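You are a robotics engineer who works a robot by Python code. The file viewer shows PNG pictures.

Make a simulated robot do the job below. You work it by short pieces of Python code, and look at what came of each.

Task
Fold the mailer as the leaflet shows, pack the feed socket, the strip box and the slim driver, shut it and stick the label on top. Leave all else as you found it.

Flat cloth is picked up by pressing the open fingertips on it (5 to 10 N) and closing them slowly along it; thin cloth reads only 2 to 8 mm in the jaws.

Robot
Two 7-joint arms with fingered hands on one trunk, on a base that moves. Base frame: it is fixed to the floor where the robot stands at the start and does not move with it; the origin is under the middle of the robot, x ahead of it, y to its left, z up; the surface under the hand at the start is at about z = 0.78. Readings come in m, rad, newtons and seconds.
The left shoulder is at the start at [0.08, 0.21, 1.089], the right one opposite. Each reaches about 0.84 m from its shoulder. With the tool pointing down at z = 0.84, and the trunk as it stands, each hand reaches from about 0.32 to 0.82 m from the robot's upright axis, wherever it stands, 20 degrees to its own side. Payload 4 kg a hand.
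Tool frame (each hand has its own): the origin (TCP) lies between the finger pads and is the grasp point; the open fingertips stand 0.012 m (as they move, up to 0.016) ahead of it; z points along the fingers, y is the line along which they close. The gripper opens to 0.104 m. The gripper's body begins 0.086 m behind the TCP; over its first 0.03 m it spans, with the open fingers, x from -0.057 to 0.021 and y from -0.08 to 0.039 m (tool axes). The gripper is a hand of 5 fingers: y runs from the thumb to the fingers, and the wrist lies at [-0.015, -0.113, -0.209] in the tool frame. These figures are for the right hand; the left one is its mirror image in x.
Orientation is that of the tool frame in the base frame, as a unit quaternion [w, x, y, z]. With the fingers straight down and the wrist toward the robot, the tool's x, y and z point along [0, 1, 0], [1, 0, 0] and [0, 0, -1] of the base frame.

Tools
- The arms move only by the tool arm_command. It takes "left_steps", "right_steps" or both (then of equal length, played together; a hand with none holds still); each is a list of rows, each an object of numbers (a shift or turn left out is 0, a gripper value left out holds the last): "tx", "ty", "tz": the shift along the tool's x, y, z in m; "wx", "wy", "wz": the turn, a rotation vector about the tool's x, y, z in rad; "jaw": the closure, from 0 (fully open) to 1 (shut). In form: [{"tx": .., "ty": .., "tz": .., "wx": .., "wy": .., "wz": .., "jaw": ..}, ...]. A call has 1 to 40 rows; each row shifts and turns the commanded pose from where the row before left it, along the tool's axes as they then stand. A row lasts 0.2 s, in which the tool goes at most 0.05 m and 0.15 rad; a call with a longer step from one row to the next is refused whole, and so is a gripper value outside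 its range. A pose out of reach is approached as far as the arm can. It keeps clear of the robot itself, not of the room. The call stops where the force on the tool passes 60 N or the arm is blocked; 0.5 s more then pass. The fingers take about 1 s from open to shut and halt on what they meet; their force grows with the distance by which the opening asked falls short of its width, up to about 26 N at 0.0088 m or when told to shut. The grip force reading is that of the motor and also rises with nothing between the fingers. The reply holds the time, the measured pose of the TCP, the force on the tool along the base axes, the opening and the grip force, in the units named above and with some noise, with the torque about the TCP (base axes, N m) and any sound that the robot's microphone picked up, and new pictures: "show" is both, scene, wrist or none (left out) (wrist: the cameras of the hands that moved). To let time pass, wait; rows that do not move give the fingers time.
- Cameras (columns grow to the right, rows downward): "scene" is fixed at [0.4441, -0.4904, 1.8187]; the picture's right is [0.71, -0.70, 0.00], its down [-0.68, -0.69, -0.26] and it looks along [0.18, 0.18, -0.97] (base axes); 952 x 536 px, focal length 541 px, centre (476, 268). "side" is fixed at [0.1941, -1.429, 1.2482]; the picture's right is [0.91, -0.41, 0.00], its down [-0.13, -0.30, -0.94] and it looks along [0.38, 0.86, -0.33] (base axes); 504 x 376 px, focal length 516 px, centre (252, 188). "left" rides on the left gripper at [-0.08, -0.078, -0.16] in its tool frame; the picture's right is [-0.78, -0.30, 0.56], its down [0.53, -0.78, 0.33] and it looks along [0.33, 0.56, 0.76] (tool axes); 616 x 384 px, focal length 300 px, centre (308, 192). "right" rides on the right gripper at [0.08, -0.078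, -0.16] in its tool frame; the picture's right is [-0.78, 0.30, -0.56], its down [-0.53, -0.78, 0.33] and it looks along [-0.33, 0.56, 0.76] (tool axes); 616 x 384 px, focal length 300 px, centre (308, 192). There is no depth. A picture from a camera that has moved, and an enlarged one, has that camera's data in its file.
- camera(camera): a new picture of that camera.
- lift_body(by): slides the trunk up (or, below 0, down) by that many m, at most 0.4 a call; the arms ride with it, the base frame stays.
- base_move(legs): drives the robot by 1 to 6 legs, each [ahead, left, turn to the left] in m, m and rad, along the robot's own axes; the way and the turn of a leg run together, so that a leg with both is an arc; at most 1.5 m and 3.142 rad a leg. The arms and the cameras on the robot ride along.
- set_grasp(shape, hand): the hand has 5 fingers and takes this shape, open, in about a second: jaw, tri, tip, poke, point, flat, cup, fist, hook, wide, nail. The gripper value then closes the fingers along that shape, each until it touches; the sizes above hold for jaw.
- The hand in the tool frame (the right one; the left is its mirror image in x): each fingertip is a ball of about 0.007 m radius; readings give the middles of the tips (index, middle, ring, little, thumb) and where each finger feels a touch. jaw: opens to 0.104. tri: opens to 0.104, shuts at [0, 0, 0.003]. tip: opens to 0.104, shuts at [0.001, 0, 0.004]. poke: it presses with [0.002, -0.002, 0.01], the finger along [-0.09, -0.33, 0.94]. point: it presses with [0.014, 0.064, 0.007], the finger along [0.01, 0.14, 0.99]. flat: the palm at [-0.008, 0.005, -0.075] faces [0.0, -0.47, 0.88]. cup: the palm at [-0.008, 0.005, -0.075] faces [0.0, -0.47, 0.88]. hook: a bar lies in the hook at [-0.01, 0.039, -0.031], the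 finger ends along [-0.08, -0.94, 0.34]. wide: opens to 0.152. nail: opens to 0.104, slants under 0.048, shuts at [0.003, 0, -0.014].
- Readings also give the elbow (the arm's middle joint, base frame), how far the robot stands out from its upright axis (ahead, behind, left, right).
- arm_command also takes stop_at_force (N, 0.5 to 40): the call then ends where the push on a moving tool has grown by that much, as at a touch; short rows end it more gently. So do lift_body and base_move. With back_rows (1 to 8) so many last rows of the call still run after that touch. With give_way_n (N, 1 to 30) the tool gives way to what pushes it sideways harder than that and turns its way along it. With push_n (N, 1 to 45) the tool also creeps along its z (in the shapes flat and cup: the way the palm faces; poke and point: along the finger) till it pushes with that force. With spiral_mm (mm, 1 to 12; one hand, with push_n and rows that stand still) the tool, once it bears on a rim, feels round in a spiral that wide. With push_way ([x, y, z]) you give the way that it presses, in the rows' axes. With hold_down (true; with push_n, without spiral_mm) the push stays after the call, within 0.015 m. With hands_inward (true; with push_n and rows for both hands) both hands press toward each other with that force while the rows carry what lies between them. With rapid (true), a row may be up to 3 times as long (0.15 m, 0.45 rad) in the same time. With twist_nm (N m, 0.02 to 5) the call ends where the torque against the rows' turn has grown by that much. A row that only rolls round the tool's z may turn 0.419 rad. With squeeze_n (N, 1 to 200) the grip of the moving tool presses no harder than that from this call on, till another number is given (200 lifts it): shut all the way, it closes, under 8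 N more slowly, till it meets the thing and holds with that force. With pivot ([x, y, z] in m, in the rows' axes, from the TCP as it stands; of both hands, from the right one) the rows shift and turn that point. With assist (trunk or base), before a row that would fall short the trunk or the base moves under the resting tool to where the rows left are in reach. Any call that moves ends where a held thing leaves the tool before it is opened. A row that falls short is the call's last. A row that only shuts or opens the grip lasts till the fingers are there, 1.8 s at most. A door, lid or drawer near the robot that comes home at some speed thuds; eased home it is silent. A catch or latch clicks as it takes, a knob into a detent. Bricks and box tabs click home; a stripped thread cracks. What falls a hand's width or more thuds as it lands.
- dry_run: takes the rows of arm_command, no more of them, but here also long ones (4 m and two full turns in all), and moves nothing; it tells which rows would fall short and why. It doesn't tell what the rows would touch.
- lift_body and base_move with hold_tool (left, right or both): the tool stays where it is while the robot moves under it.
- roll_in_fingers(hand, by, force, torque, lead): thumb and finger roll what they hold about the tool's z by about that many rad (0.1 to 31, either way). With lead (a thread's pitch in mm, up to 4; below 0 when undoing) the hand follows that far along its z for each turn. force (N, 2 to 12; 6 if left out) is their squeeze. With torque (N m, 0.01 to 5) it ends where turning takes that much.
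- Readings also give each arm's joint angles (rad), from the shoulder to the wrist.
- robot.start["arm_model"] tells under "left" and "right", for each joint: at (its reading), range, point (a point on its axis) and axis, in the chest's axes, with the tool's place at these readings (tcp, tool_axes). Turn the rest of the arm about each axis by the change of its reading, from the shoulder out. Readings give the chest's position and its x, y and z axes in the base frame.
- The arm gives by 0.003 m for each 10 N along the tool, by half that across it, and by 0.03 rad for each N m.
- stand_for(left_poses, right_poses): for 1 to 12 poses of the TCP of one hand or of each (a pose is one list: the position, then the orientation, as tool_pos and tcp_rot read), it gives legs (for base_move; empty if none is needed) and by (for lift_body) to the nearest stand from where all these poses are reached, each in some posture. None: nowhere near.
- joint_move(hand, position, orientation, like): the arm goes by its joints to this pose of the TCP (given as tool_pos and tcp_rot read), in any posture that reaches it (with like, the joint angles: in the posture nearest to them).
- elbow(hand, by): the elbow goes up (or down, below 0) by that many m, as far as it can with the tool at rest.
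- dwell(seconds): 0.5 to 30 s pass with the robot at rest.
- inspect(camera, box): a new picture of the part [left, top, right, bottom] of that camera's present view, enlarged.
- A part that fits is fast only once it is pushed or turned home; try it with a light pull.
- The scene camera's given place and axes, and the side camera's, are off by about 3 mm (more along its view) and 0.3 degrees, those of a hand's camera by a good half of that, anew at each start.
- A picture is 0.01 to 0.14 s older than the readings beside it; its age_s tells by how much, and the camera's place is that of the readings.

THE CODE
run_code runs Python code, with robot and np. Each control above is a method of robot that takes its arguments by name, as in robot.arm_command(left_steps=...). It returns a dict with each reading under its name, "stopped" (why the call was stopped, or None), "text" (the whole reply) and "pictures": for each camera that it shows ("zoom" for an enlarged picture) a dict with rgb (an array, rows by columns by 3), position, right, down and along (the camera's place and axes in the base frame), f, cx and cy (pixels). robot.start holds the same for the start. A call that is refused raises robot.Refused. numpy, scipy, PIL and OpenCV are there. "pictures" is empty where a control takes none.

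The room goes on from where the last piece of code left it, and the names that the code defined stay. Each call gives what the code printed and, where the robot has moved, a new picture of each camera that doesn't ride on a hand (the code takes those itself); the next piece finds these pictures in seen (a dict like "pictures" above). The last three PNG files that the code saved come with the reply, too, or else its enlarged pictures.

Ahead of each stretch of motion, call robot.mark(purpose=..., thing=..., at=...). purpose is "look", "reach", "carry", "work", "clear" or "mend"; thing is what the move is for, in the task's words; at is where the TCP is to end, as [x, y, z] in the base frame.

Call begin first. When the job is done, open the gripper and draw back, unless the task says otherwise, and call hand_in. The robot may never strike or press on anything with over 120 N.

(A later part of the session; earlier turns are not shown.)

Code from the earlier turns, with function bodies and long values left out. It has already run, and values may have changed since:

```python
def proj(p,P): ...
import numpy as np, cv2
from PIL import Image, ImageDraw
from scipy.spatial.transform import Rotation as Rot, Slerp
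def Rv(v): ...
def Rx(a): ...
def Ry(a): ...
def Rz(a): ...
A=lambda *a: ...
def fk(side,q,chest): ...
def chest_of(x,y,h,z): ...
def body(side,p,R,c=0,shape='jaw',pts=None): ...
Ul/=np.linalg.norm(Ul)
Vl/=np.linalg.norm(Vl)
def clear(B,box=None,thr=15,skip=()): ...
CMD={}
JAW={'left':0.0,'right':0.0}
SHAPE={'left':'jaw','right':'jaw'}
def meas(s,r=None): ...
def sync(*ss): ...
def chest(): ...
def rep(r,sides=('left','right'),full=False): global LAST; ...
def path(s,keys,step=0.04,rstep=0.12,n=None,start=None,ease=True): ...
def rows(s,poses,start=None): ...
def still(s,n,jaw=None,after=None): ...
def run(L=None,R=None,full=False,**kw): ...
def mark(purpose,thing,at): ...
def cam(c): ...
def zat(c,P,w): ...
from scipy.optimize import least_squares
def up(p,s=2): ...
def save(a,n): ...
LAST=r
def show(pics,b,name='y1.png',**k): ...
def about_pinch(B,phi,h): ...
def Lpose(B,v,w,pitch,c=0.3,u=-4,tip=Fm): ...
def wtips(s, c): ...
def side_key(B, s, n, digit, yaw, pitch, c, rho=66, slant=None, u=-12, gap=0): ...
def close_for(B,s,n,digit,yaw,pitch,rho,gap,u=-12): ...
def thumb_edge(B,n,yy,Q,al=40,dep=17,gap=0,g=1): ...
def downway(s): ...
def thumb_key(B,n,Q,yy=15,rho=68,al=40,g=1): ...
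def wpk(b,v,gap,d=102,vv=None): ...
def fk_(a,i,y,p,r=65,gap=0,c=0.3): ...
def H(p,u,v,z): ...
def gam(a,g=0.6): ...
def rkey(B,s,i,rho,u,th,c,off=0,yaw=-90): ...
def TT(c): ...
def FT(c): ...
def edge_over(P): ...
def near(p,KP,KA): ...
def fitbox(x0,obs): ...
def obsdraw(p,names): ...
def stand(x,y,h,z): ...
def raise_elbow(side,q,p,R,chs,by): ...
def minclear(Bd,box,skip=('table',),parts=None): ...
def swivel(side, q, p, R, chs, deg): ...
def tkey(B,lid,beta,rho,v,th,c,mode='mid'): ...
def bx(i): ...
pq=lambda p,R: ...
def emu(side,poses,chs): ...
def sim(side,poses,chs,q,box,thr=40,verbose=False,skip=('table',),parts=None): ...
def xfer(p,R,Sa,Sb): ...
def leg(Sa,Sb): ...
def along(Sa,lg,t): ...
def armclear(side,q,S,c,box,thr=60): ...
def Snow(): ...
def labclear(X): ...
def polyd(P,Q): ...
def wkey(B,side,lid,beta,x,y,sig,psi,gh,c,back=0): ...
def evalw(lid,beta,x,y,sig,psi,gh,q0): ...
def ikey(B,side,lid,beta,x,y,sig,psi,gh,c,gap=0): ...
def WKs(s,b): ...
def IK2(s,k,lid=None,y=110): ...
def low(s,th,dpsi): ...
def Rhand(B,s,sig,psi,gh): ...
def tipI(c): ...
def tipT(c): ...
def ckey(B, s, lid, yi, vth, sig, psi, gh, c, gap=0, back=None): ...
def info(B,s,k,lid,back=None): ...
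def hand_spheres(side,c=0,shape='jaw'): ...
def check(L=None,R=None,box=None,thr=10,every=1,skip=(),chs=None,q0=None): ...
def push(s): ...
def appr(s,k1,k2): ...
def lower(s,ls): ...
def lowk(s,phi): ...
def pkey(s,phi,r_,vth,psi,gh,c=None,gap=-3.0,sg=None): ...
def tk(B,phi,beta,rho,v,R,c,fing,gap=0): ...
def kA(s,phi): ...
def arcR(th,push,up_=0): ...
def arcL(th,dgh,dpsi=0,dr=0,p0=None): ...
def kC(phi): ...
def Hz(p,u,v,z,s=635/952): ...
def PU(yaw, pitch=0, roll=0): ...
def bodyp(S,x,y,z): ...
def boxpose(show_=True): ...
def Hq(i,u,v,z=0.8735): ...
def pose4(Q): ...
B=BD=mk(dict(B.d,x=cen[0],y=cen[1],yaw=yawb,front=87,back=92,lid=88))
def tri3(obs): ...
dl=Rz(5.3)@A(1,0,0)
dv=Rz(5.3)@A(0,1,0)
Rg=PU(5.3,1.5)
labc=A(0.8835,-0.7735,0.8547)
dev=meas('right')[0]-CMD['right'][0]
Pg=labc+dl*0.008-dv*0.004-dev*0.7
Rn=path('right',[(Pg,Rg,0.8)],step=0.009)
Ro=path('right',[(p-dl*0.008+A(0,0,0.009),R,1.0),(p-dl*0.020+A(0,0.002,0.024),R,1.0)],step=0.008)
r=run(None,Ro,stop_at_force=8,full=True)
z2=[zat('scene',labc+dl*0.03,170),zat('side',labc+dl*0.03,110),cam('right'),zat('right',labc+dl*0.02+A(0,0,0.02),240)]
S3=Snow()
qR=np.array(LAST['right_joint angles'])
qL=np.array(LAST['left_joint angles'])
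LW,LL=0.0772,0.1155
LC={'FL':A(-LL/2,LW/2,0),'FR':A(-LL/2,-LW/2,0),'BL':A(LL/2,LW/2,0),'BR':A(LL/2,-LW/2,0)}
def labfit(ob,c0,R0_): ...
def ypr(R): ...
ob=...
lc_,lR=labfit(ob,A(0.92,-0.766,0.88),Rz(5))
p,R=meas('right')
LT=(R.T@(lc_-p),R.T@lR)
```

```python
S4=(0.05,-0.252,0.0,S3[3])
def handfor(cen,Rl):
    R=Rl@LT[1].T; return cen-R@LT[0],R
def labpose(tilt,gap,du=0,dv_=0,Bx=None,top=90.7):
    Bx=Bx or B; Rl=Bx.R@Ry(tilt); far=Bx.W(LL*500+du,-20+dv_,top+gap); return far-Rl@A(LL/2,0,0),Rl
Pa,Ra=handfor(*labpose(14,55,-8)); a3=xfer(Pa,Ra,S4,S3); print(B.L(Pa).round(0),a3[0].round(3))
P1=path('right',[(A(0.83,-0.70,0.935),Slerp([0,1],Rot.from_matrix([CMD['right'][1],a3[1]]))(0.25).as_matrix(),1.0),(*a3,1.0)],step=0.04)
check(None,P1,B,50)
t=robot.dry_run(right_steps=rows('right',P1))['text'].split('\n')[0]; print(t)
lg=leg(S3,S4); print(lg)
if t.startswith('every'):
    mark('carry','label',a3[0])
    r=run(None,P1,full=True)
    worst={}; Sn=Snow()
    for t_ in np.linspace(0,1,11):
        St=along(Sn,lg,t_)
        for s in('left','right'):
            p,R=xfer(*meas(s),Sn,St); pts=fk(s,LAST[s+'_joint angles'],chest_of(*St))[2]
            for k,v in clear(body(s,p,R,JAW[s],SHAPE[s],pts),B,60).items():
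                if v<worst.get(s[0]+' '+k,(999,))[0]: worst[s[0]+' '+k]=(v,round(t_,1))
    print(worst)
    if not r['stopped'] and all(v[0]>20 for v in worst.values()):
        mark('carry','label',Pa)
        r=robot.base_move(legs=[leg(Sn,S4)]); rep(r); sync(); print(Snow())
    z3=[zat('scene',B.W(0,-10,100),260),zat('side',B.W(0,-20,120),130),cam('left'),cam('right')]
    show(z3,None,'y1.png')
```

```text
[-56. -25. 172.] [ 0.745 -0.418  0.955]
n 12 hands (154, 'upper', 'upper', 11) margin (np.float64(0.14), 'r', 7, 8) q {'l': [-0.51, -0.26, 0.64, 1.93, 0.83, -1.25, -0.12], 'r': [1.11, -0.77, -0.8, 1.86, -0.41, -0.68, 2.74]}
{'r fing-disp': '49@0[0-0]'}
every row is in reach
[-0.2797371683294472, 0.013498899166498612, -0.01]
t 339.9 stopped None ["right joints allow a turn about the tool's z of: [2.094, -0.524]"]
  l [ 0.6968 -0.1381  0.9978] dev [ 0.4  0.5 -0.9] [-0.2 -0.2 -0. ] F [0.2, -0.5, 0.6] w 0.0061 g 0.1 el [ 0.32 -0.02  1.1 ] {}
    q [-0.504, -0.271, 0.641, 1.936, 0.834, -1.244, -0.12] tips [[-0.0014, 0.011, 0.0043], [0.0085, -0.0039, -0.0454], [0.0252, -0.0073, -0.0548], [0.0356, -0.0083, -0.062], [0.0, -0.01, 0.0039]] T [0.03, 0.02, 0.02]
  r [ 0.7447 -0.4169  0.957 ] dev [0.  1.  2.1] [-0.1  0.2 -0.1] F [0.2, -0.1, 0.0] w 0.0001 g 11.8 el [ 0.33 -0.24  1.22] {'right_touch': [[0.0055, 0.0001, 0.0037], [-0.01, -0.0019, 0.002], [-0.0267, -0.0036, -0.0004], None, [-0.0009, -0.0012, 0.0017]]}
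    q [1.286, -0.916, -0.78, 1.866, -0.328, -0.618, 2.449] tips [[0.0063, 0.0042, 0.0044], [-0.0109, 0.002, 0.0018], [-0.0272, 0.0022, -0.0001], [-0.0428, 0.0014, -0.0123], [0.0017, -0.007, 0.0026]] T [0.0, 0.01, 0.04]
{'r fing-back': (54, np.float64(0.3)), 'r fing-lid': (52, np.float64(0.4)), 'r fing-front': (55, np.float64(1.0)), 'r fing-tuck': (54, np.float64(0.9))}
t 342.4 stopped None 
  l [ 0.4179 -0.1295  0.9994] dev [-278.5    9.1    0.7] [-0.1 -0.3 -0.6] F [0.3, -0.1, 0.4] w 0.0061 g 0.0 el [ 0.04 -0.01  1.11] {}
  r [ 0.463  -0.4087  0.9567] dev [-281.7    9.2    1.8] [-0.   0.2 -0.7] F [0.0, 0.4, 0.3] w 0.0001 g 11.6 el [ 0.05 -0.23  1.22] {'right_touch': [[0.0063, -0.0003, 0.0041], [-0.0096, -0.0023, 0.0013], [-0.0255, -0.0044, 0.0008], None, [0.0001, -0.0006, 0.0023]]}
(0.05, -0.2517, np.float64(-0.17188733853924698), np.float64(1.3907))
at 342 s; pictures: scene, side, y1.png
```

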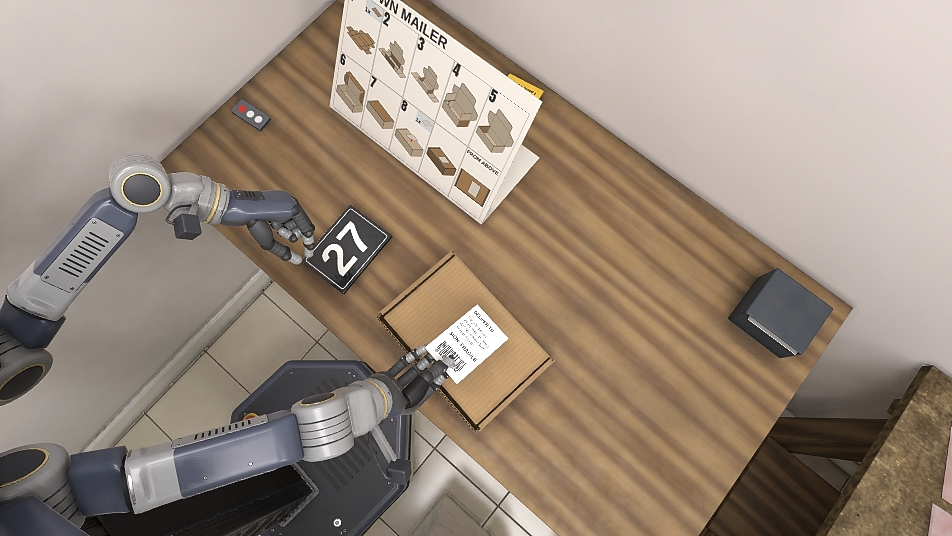

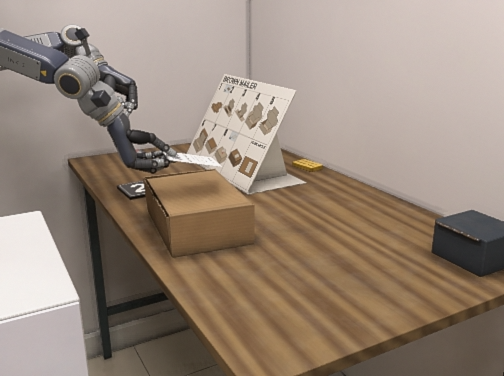

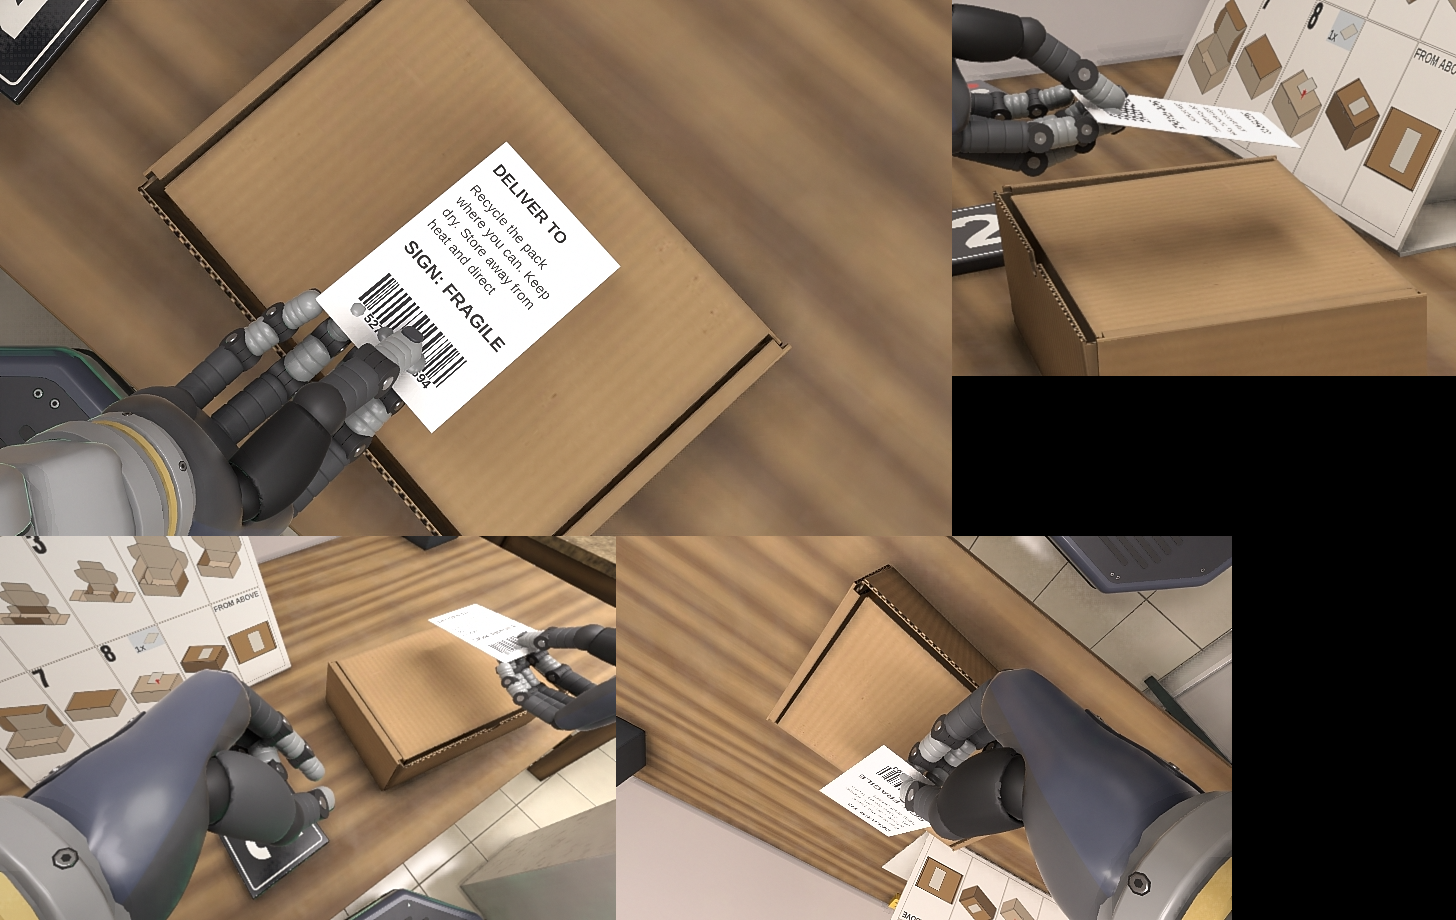

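```python
o_=A(0.7111,-0.2376,0.783)
def rect(pic,u0,u1,v0,v1,s=5.0):
    uu,vv=np.meshgrid(np.arange(u0,u1,1/s),np.arange(v1,v0,-1/s)); P=o_+uu[...,None]*Ul/1000+vv[...,None]*Vl/1000
    uv=proj(pic,P.reshape(-1,3)).reshape(*uu.shape,2).astype(np.float32)-0.5
    return cv2.remap(np.asarray(pic['rgb']).astype(np.uint8),uv[...,0],uv[...,1],cv2.INTER_CUBIC)
zl=zat('scene',o_+Ul*-0.045+Vl*0.065,160); zl2=zat('left',o_+Ul*-0.12+Vl*0.07,200); zl3=zat('scene',o_+Ul*-0.17+Vl*0.065,200)
save(np.hstack([rect(zl,-95,5,-5,135),rect(zl2,-260,5,-5,135)]),'y1.png')
ob=[(z3[0],'FL',317,297,1),(z3[0],'FR',432,433,1),(z3[0],'BL',506,142,1),(z3[0],'BR',620,266,1),
    (z3[1],'BR',1301-952,148,.7),(z3[1],'BL',1257-952,110,.7),
    (z3[2],'BL',428,620-536,1),(z3[2],'BR',477,603-536,.7),
    (z3[3],'FR',884-616,745-536,1),(z3[3],'BR',819-616,790-536,1),(z3[3],'BL',888-616,836-536,1)]
p,R=meas('right'); lc_,lR=labfit(ob,p+R@LT[0],R@LT[1]); LT2=(R.T@(lc_-p),R.T@lR)
print(B.L(lc_).round(1),ypr(B.R.T@lR),'in tool',(LT2[0]*1000).round(1),'rel to PU0',ypr(PU(0)@LT2[1]))
```

```text
res [1.9 1.9 1.2 2.4 0.5 2.2 1.3 2.1 1.3 1.4 2.2]
[-10.7 -18.9 164.9] [-0.4 13.9 -0.1] in tool [-4.5 -5.2 45.9] rel to PU0 [-0.2 -3.5  6.3]
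at 342 s; pictures: y1.png
```

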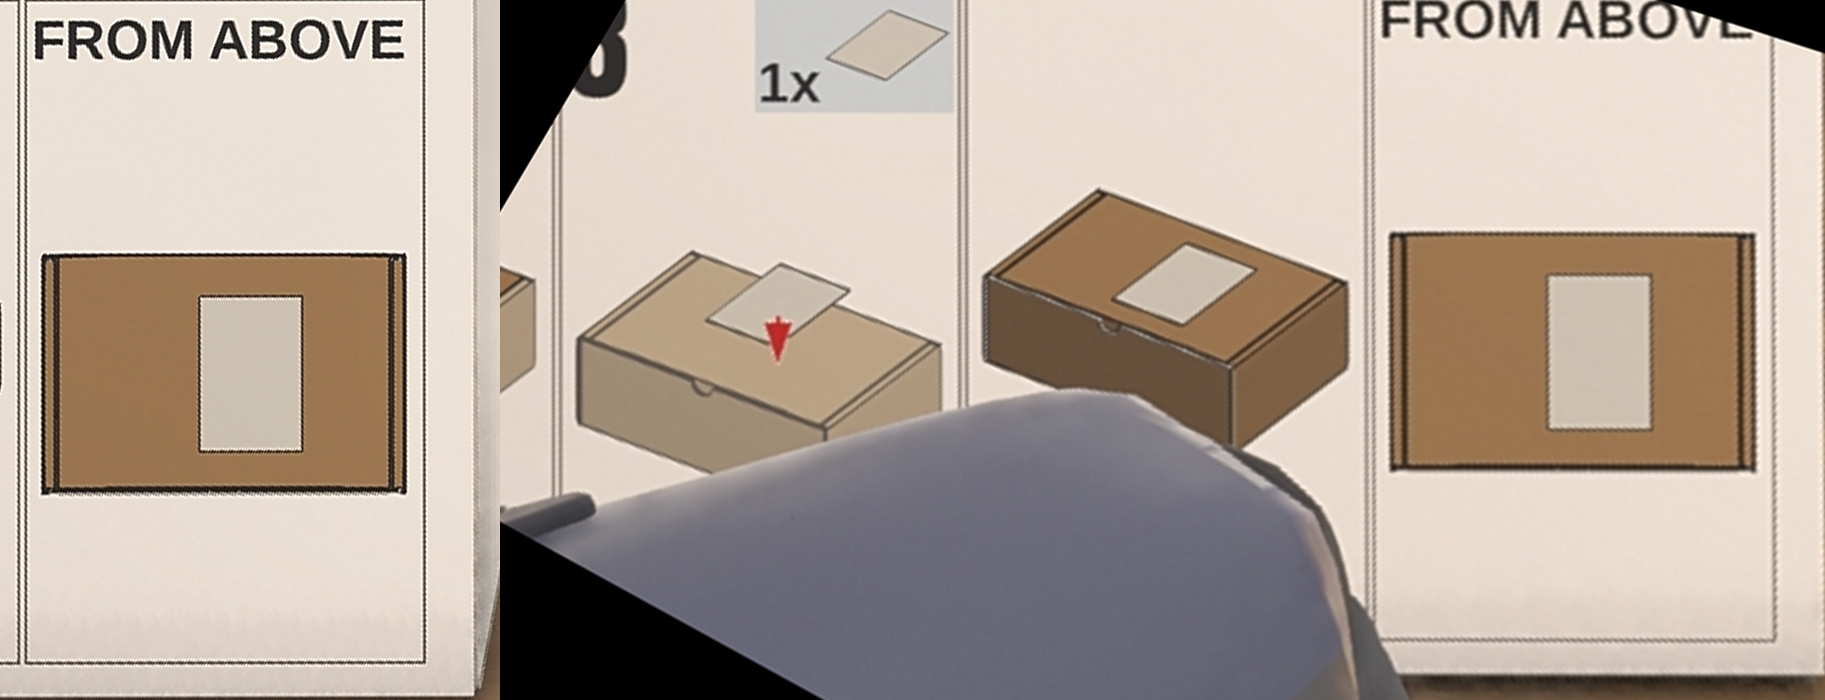

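```python
p,R=meas('right'); Pk=p+R@A(-0.01,0.015,-0.03)
zk=[zat('side',Pk,84),zat('left',Pk,130),zat('right',Pk,200)]
C,rr,nn=body('right',p,R,1.0,'jaw')
def circ(pic,sc):
    im=Image.fromarray(up(gam(pic['rgb'],0.7),sc)); d=ImageDraw.Draw(im)
    for c,r_,n in zip(C,rr,nn):
        if n=='fing':
            u,v=proj(pic,c)*sc; k=r_*pic['f']/((c-np.array(pic['position']))@np.array(pic['along']))*sc; d.ellipse([u-k,v-k,u+k,v+k],outline=(0,255,0))
    return np.asarray(im)
a=[up(gam(zk[0]['rgb'],0.7),2),circ(zk[0],2)]; save(np.hstack(a),'y1.png')
a=[up(gam(zk[1]['rgb'],0.7),1),circ(zk[1],1),circ(zk[2],1)]; save(np.hstack(a),'y2.png')
LT=((LT[0]*0.3+LT2[0]*0.7),LT2[1])
for tl in(14,17,20,23,26):
    P_,R_=handfor(*labpose(tl,0.5)); print(tl,B.L(P_).round(0),clear(body('right',P_,R_,1.0,'jaw'),B,20),'open .85',clear(body('right',P_,R_,0.85,'jaw'),B,20))
```

```text
14 [-45. -25. 116.] {'fing-front': -4, 'fing-lid': -5, 'fing-tuck': -5} open .85 {'fing-front': -7, 'fing-lid': -8, 'fing-tuck': -7}
17 [-43. -25. 121.] {'fing-front': 4, 'fing-lid': 2, 'fing-tuck': 2} open .85 {'fing-front': 0, 'fing-lid': -1, 'fing-tuck': 0}
20 [-42. -25. 126.] {'fing-front': 11, 'fing-lid': 9, 'fing-tuck': 10} open .85 {'fing-front': 8, 'fing-lid': 6, 'fing-tuck': 7}
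23 [-40. -25. 131.] {'fing-front': 19, 'fing-lid': 16, 'fing-tuck': 17} open .85 {'fing-front': 15, 'fing-lid': 13, 'fing-tuck': 14}
26 [-37. -25. 136.] {} open .85 {}
at 342 s; pictures: y2.png
```

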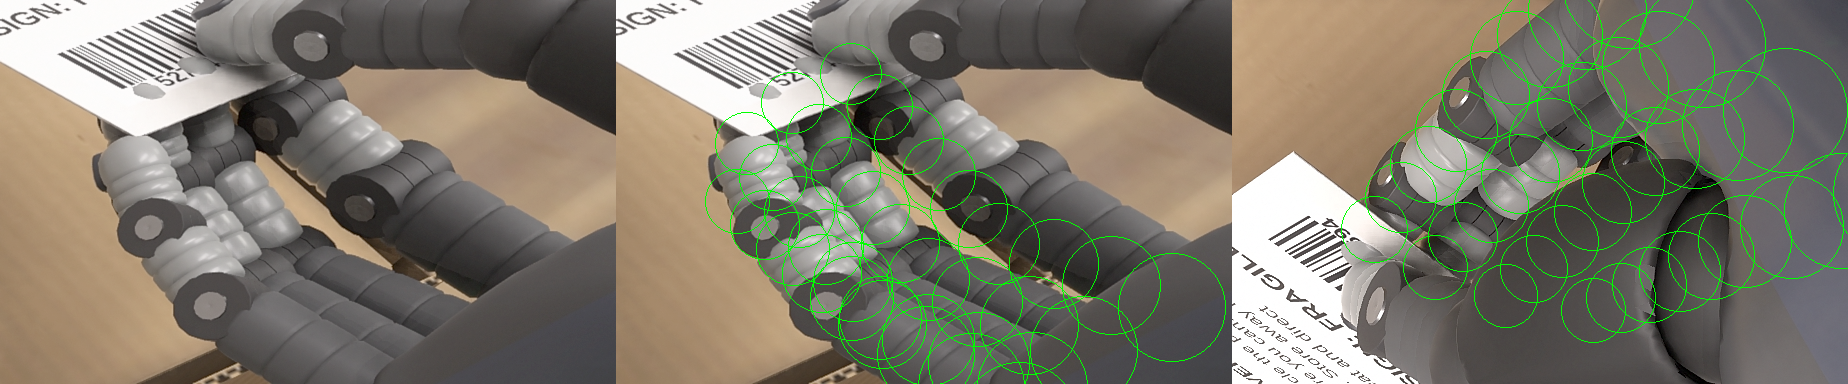

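View /workdir/runs/start0/y1.png

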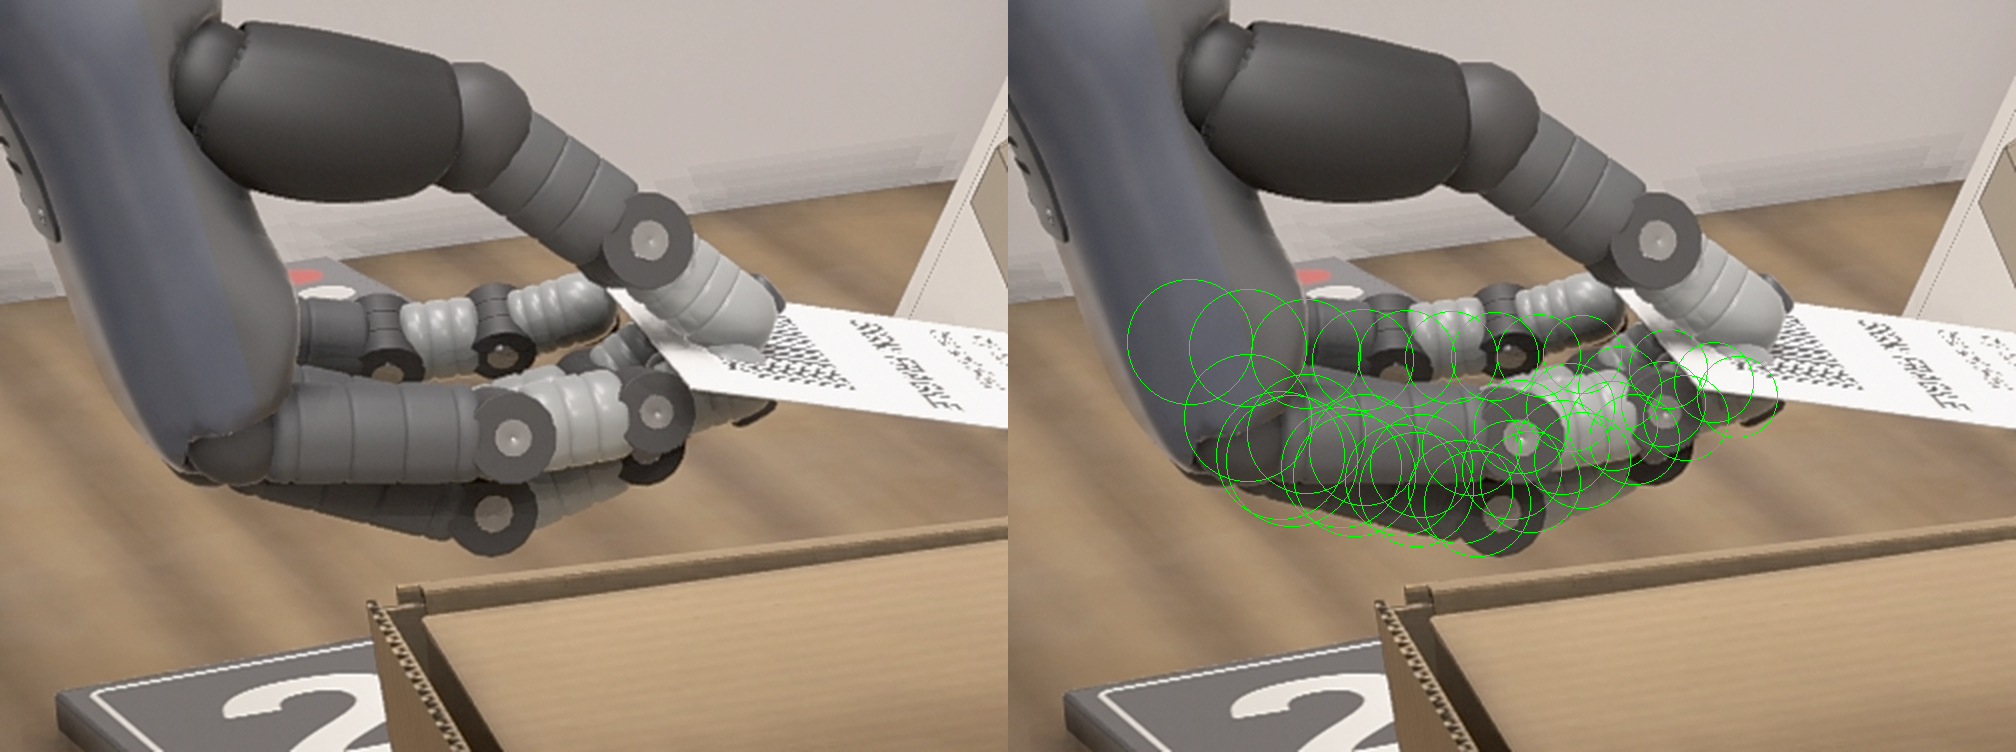

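```python
TL=21
cen,Rl=labpose(TL,3.0,top=90); Pr,Rr_=handfor(cen,Rl)
def lkey(P,sg=58,psi=-15,gh=9,c=0.95):
    R=Rhand(B,'left',sg,psi,gh); return (P-R@A(0,-0.010,0.004),R,c)
def onlab(cen,Rl,d,v=0,h=0): return cen+Rl@A(LL/2-d/1000,v/1000,(6.5+h)/1000)
kL=lkey(onlab(cen,Rl,13,0,14))
Rq=path('right',[(Pr,Rr_,1.0)],step=0.012)
Lq=path('left',[(B.W(-5,150,200),Slerp([0,1],Rot.from_matrix([CMD['left'][1],kL[1]]))(0.4).as_matrix(),0.95),(kL[0]+B.R@A(0,0.025,0.04),kL[1],0.95),kL],step=0.035)
Rq=path('right',[(Pr,Rr_,1.0)],n=len(Lq))
check(Lq,Rq,B,15)
kL2=lkey(B.W(44,-20,96.5)); check([kL2],[Rq[-1]],B,10,q0={'left':A(-0.8,0.4,0.3,0.9,0,-0.5,0.6),'right':np.array(LAST['right_joint angles'])})
t=robot.dry_run(left_steps=rows('left',Lq+[kL2]),right_steps=rows('right',Rq+[Rq[-1]]))['text'].split('\n')[0]; print(t,len(Lq))
```

```text
n 12 hands (50, 'upper', 'upper', 11) margin (np.float64(0.24), 'r', 2, 0) q {'l': [-0.76, 0.5, 0.41, 0.84, 0.47, -0.51, -0.19], 'r': [1.49, -0.87, -0.87, 1.7, -0.45, -0.69, 2.46]}
{'r fing-lid': '13@11[11-11]', 'r fing-tuck': '14@11[11-11]'}
n 1 hands (37, 'cam', 'wrist', 0) margin (np.float64(0.29), 'r', 2, 0) q {'l': [-0.6, 0.46, 0.07, 0.79, 0.58, -0.41, -0.09], 'r': [1.49, -0.86, -0.87, 1.7, -0.45, -0.69, 2.46]}
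{'l thumb-lid': '-1@0[0-0]', 'l idx-lid': '2@0[0-0]'}
every row is in reach 12
at 342 s; pictures: scene, side
```

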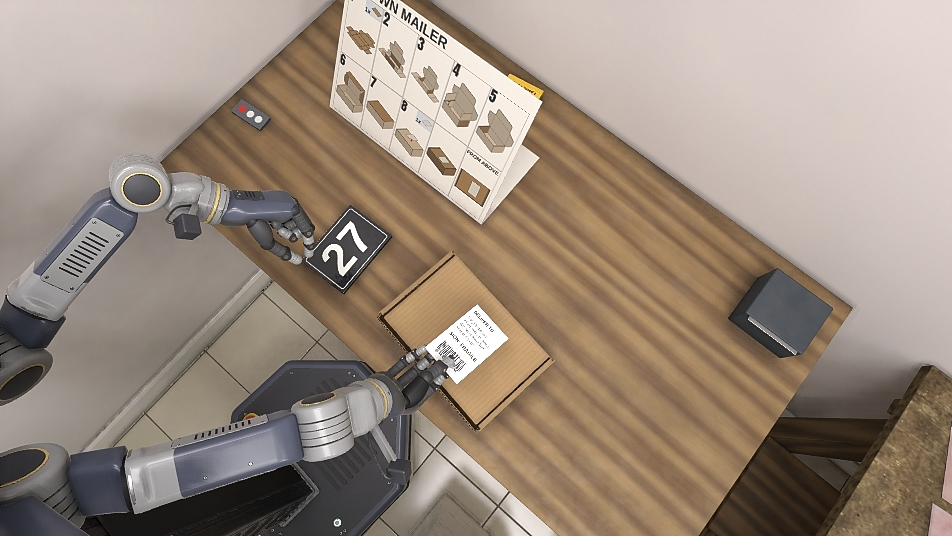

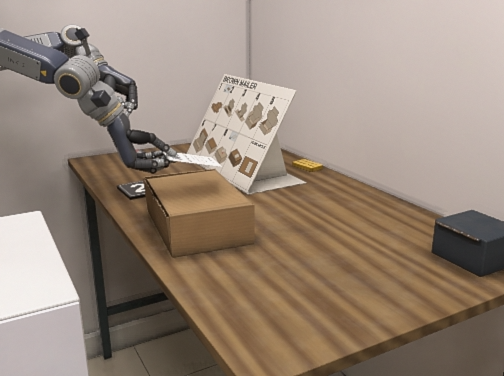

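```python
kL=lkey(onlab(cen,Rl,13,0,14),sg=52,gh=10)
Lq=path('left',[(B.W(0,150,200),Slerp([0,1],Rot.from_matrix([CMD['left'][1],kL[1]]))(0.4).as_matrix(),0.95),(kL[0]+B.R@A(0,0.03,0.025),kL[1],0.95)],step=0.035)
Rq=path('right',[(Pr,Rr_,1.0)],n=len(Lq)); check(Lq,Rq,B,15)
mark('carry','label',Pr)
r=run(Lq,Rq,full=True)
z3=[zat('scene',B.W(0,-10,100),260),zat('side',B.W(0,-20,110),130),zat('left',B.W(20,-20,100),260),zat('right',B.W(20,-20,100),260)]
show(z3,None,'y1.png')
```

```text
n 11 hands (54, 'upper', 'upper', 10) margin (np.float64(0.24), 'r', 2, 0) q {'l': [-0.71, 0.43, 0.47, 0.97, 0.67, -0.64, -0.35], 'r': [1.49, -0.87, -0.87, 1.7, -0.45, -0.69, 2.46]}
{'r fing-lid': '13@10[10-10]', 'r fing-tuck': '14@10[10-10]'}
t 345.6 stopped None ["left joints allow a turn about the tool's z of: [1.047, -2.094]", "right joints allow a turn about the tool's z of: [2.094, -0.524]"]
  l [ 0.5821 -0.3815  0.9275] dev [-0.9 -0.  -1.7] [ 0.3  0.2 -0.1] F [0.1, 0.3, -0.2] w 0.0061 g 0.1 el [ 0.21 -0.12  1.11] {}
    q [-0.719, 0.419, 0.461, 0.991, 0.663, -0.642, -0.326] tips [[-0.0014, 0.011, 0.0043], [0.0085, -0.0039, -0.0454], [0.0252, -0.0073, -0.0548], [0.0356, -0.0083, -0.062], [0.0, -0.01, 0.0039]] T [0.01, -0.02, 0.03]
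  r [ 0.4793 -0.4103  0.9108] dev [ 1.4  0.6 -1.4] [-0.  -0.1  0.1] F [0.1, -0.3, 1.0] w 0.0001 g 11.9 el [ 0.09 -0.23  1.21] {'right_touch': [[0.0054, -0.0004, 0.0037], [-0.0105, -0.0016, 0.0017], [-0.027, -0.004, 0.0003], None, [-0.0005, -0.0012, 0.0019]]}
    q [1.473, -0.867, -0.86, 1.71, -0.438, -0.684, 2.457] tips [[0.0063, 0.0042, 0.0044], [-0.0106, 0.004, 0.0025], [-0.0272, 0.0022, -0.0001], [-0.0428, 0.0014, -0.0123], [0.0017, -0.007, 0.0026]] T [0.0, 0.01, 0.02]
at 346 s; pictures: scene, side, y1.png
```

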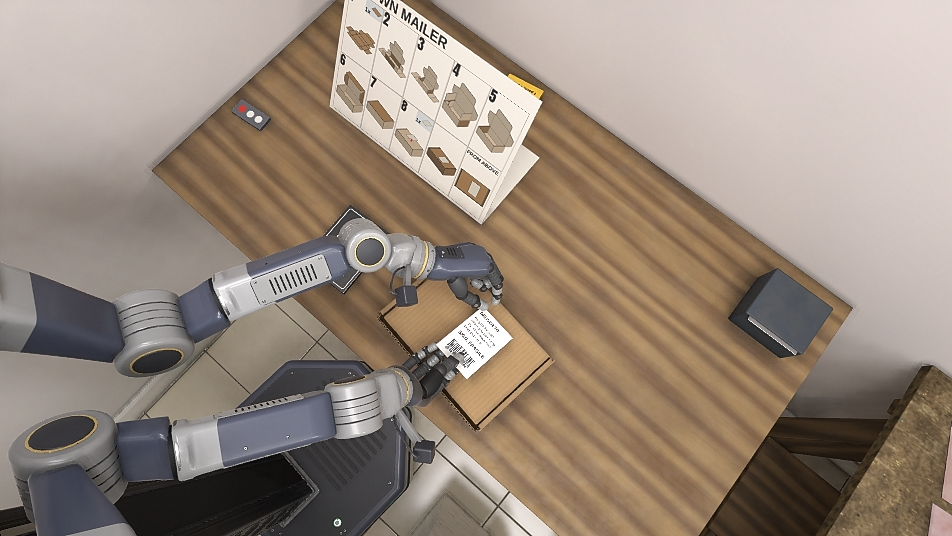

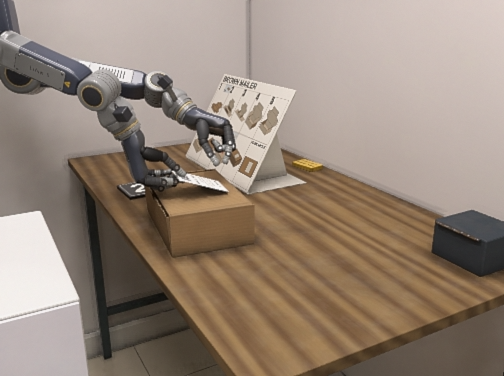

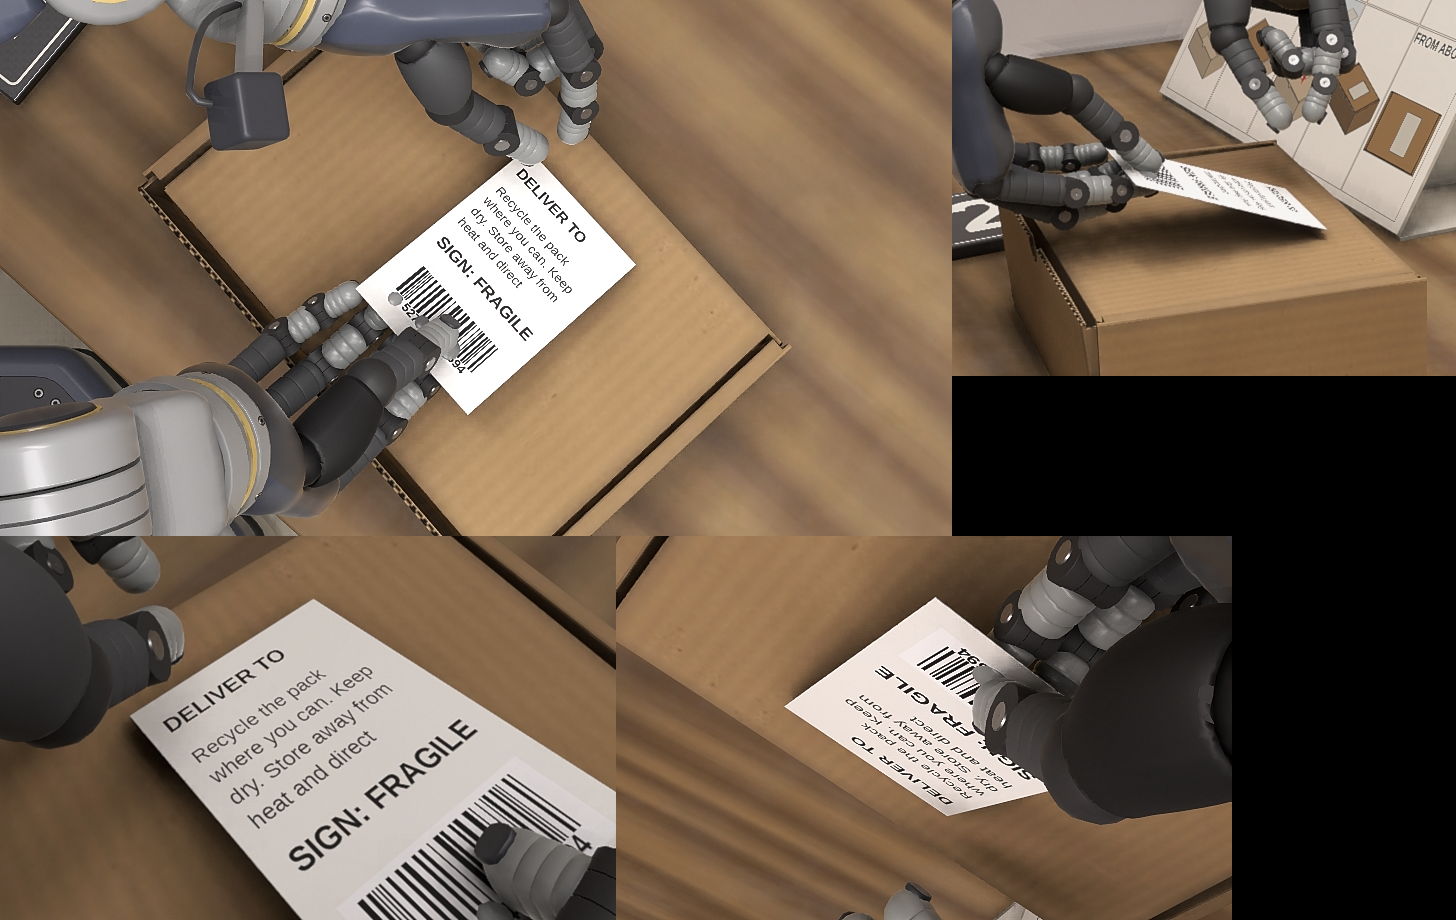

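```python
ob=[(z3[0],'FL',356,287,1),(z3[0],'FR',468,414,1),(z3[0],'BR',635,264,1),
    (z3[1],'BR',1327-952,230,.7),(z3[1],'BL',1283-952,184,.7),
    (z3[2],'BL',130,717-536,1),(z3[2],'BR',313,599-536,1),
    (z3[3],'FR',935-616,597-536,1),(z3[3],'BR',784-616,706-536,1),(z3[3],'BL',948-616,816-536,1)]
p,R=meas('right'); lc_,lR=labfit(ob,p+R@LT[0],R@LT[1])
print('centre',B.L(lc_).round(1),ypr(B.R.T@lR),{k:B.L(lc_+lR@v).round(1).tolist() for k,v in LC.items()})
print('scene only, BR at lid level',B.L(H(z3[0],635,264,0.875)).round(1),' lid BR corner',B.L(H(z3[0],769,334,0.873)).round(1),' lid FL corner',B.L(H(z3[0],164,188,0.873)).round(1))
for p_ in z3:
    for k in('along','right','down','position'): p_[k]=np.array(p_[k])
print('lid BR tri',B.L(tri3([(z3[0],790,347),(z3[1],1427-952,280)])[0]).round(1),'label BR tri',B.L(tri3([(z3[0],635,264),(z3[1],1327-952,230)])[0]).round(1))
```

```text
res [1.3 1.7 1.6 0.8 2.2 1.5 0.9 1.4 1.2 1.2]
centre [  4.6 -19.8 113.4] [ 0.6 21.3  1. ] {'FL': [-49.4, 18.2, 135.0], 'FR': [-49.1, -59.0, 133.6], 'BL': [58.2, 19.4, 93.1], 'BR': [58.6, -57.7, 91.8]}
scene only, BR at lid level [ 59.1 -56.3  92.5]  lid BR corner [  84.1 -122.8   90.5]  lid FL corner [-84.8 122.2  90.5]
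lid BR tri [  88.2 -134.    86.3] label BR tri [ 59.1 -56.3  92.4]
at 346 s; pictures: none, as the robot has not moved
```

```python
p,R=CMD['right']; far=lc_+lR@A(LL/2,0,0)
Rc_=B.R@Rz(-0.5)@Rx(-0.7)@B.R.T; sh=B.R@A(-0.001,-0.0012,-0.0024)
Pr2=far+sh+Rc_@(p-far); Rr2=Rc_@R
cen2=far+sh+Rc_@(lc_-far); Rl2=Rc_@lR
devL=meas('left')[0]-CMD['left'][0]
kL=lkey(onlab(cen2,Rl2,13,0,3.5)-devL,sg=52,gh=10)
Lq=path('left',[(kL[0]+A(0,0.004,0.012),kL[1],0.95),kL],step=0.012)
Rq=path('right',[(Pr2,Rr2,1.0)],n=len(Lq))
out=[(Pr2+B.R@A(-0.012,0,0.002),Rr2,0.84),(Pr2+B.R@A(-0.042,-0.002,0.004),Rr2,0.8),(Pr2+B.R@A(-0.058,-0.03,0.018),Rr2,0.6),(Pr2+B.R@A(-0.055,-0.14,0.05),Rr2,0.2)]
Rw=path('right',out,step=0.015,start=(Pr2,Rr2,0.86))
check(Lq+[Lq[-1]]*len(Rw),Rq+Rw,B,12)
t=robot.dry_run(left_steps=rows('left',Lq+[Lq[-1]]*len(Rw)),right_steps=rows('right',Rq+Rw))['text'].split('\n')[0]; print(t,len(Lq),len(Rw))
```

```text
n 20 hands (52, 'upper', 'upper', 2) margin (np.float64(0.23), 'r', 2, 8) q {'l': [-0.73, 0.49, 0.44, 0.77, 0.77, -0.49, -0.46], 'r': [1.28, -0.6, -0.52, 2.03, 0.03, -1.08, 2.22]}
{'r fing-lid': '11@3[2-5]', 'l thumb-lid': '8@4[4-19]', 'l idx-lid': '11@4[4-19]', 'r fing-tuck': '12@4[4-5]'}
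every row is in reach 5 15
at 346 s; pictures: scene, side
```

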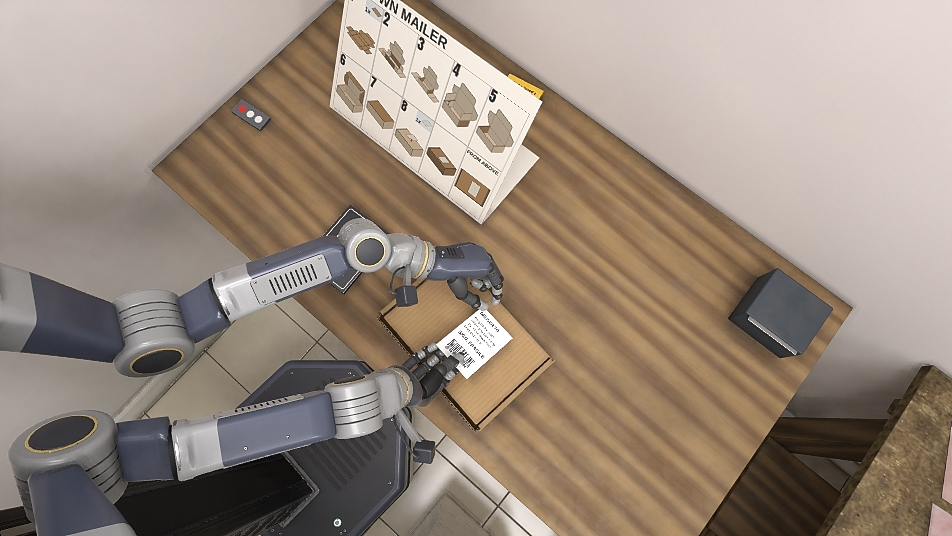

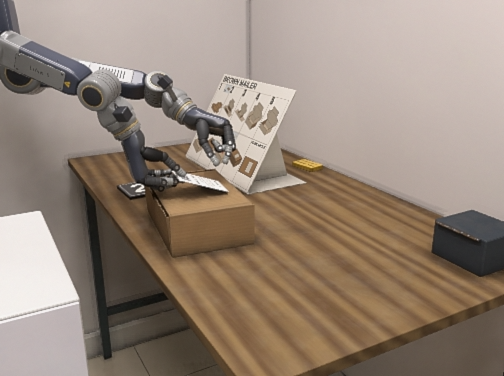

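```python
mark('carry','label',Pr2)
r=run(Lq,Rq)
if not r['stopped']:
    mark('work','label',kL[0]-A(0,0,0.004))
    r=run(still('left',4),None,push_n=2,push_way=downway('left'),hold_down=True,full=True)
z3=[zat('scene',B.W(0,-10,100),260),zat('side',B.W(0,-20,110),130),zat('left',B.W(20,-20,100),260),zat('right',B.W(20,-20,100),260)]
show(z3,None,'y1.png')
p,R=meas('left'); print(B.L((np.array(LAST['left_fingertips'])@R.T+p)[[0,4]]).round(1))
```

```text
t 347.1 stopped None ["left joints allow a turn about the tool's z of: [0.698, 0.0]", "right joints allow a turn about the tool's z of: [2.094, -0.349]"]
  l [ 0.5772 -0.4112  0.893 ] dev [-1.1  0.3 -0.1] [ 0.3  0.2 -0.1] F [0.1, 0.3, 0.1] w 0.0061 g 0.1 el [ 0.22 -0.13  1.12] {}
  r [ 0.4774 -0.4109  0.9079] dev [ 0.6 -0.2 -1.9] [-0.  -0.2 -0.1] F [0.4, -0.3, 0.2] w 0.0001 g 12.3 el [ 0.1  -0.23  1.21] {'right_touch': [[0.0056, 0.0002, 0.0038], [-0.0098, -0.0016, 0.002], [-0.0272, -0.0042, 0.001], None, [-0.0005, -0.0004, 0.0026]]}
t 348.4 stopped None ["left joints allow a turn about the tool's z of: [0.698, 0.0]"]
  l [ 0.5786 -0.4103  0.8877] dev [ 0.3  1.2 -5.4] [ 0.3  0.2 -0.1] F [0.9, -0.2, 0.6] w 0.0061 g 0.0 el [ 0.22 -0.13  1.11] {'left_mean force': [-0.07, -0.26, 0.0]}
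    q [-0.728, 0.482, 0.436, 0.77, 0.782, -0.489, -0.471] tips [[-0.0014, 0.011, 0.0043], [0.0085, -0.0039, -0.0454], [0.0252, -0.0073, -0.0548], [0.0356, -0.0083, -0.062], [0.0, -0.01, 0.0039]] T [0.01, 0.02, -0.01]
  r [ 0.4773 -0.4107  0.908 ] dev [ 0.5  0.  -1.8] [-0.  -0.2 -0.1] F [1.1, -0.1, 0.0] w 0.0001 g 11.9 el [ 0.1  -0.23  1.21] {'right_mean force': [-0.1, -0.25, 0.12], 'right_touch': [[0.0063, -0.0001, 0.0045], [-0.0102, -0.0025, 0.0017], [-0.0285, -0.0037, 0.0008], None, [-0.0002, -0.0004, 0.0016]]}
    q [1.478, -0.881, -0.855, 1.698, -0.466, -0.658, 2.471] tips [[0.0063, 0.0042, 0.0044], [-0.0114, 0.0038, 0.0032], [-0.0272, 0.0022, -0.0001], [-0.0428, 0.0014, -0.0123], [0.0017, -0.007, 0.0026]] T [-0.03, 0.01, -0.02]
[[ 69.6 -25.7 104.3]
 [ 50.  -18.9 100.4]]
at 348 s; pictures: scene, side, y1.png
```

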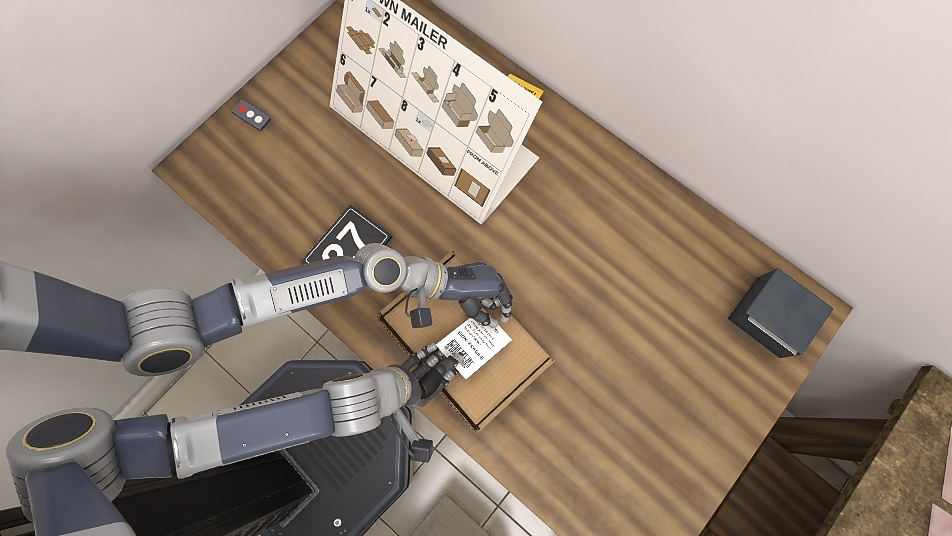

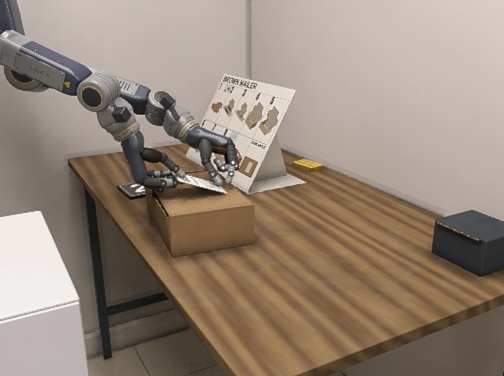

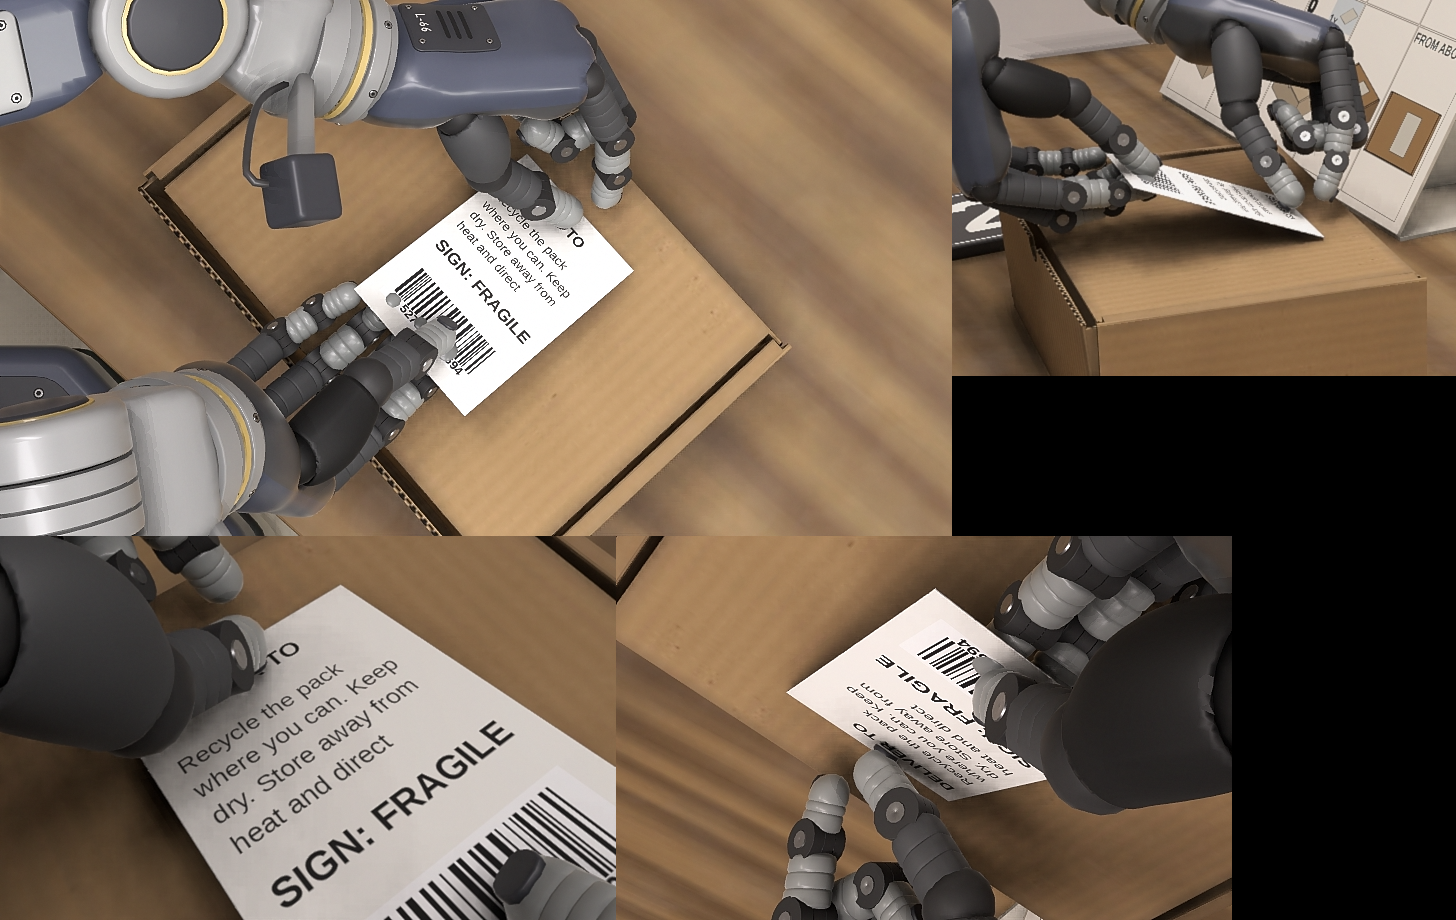

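```python
r=rep(robot.dwell(seconds=1.0))
p,R=meas('left'); print(B.L((np.array(LAST['left_fingertips'])@R.T+p)[[0,4]]).round(1))
```

```text
t 349.4 stopped None 
  l [ 0.5772 -0.4111  0.8869] dev [-1.1  0.4 -6.2] [0.3 0.  0.1] F [-0.2, 0.4, 1.5] w 0.006 g 0.0 el [ 0.22 -0.13  1.11] {'left_mean force': [0.1, 0.33, 0.05], 'left_touch': [None, None, None, None, [0.0058, -0.0118, 0.0113]]}
  r [ 0.4772 -0.4108  0.908 ] dev [ 0.4 -0.1 -1.8] [ 0.  -0.1  0. ] F [-0.2, -1.1, 0.2] w 0.0001 g 11.9 el [ 0.1  -0.23  1.21] {'right_mean force': [0.1, -0.01, -0.02], 'right_touch': [[0.0064, -0.0004, 0.004], [-0.0103, -0.0026, 0.0018], [-0.0265, -0.0048, -0.0001], None, [-0.0004, -0.001, 0.0022]]}
[[ 68.2 -26.6 103.6]
 [ 48.7 -19.8  99.6]]
at 349 s; pictures: scene, side
```

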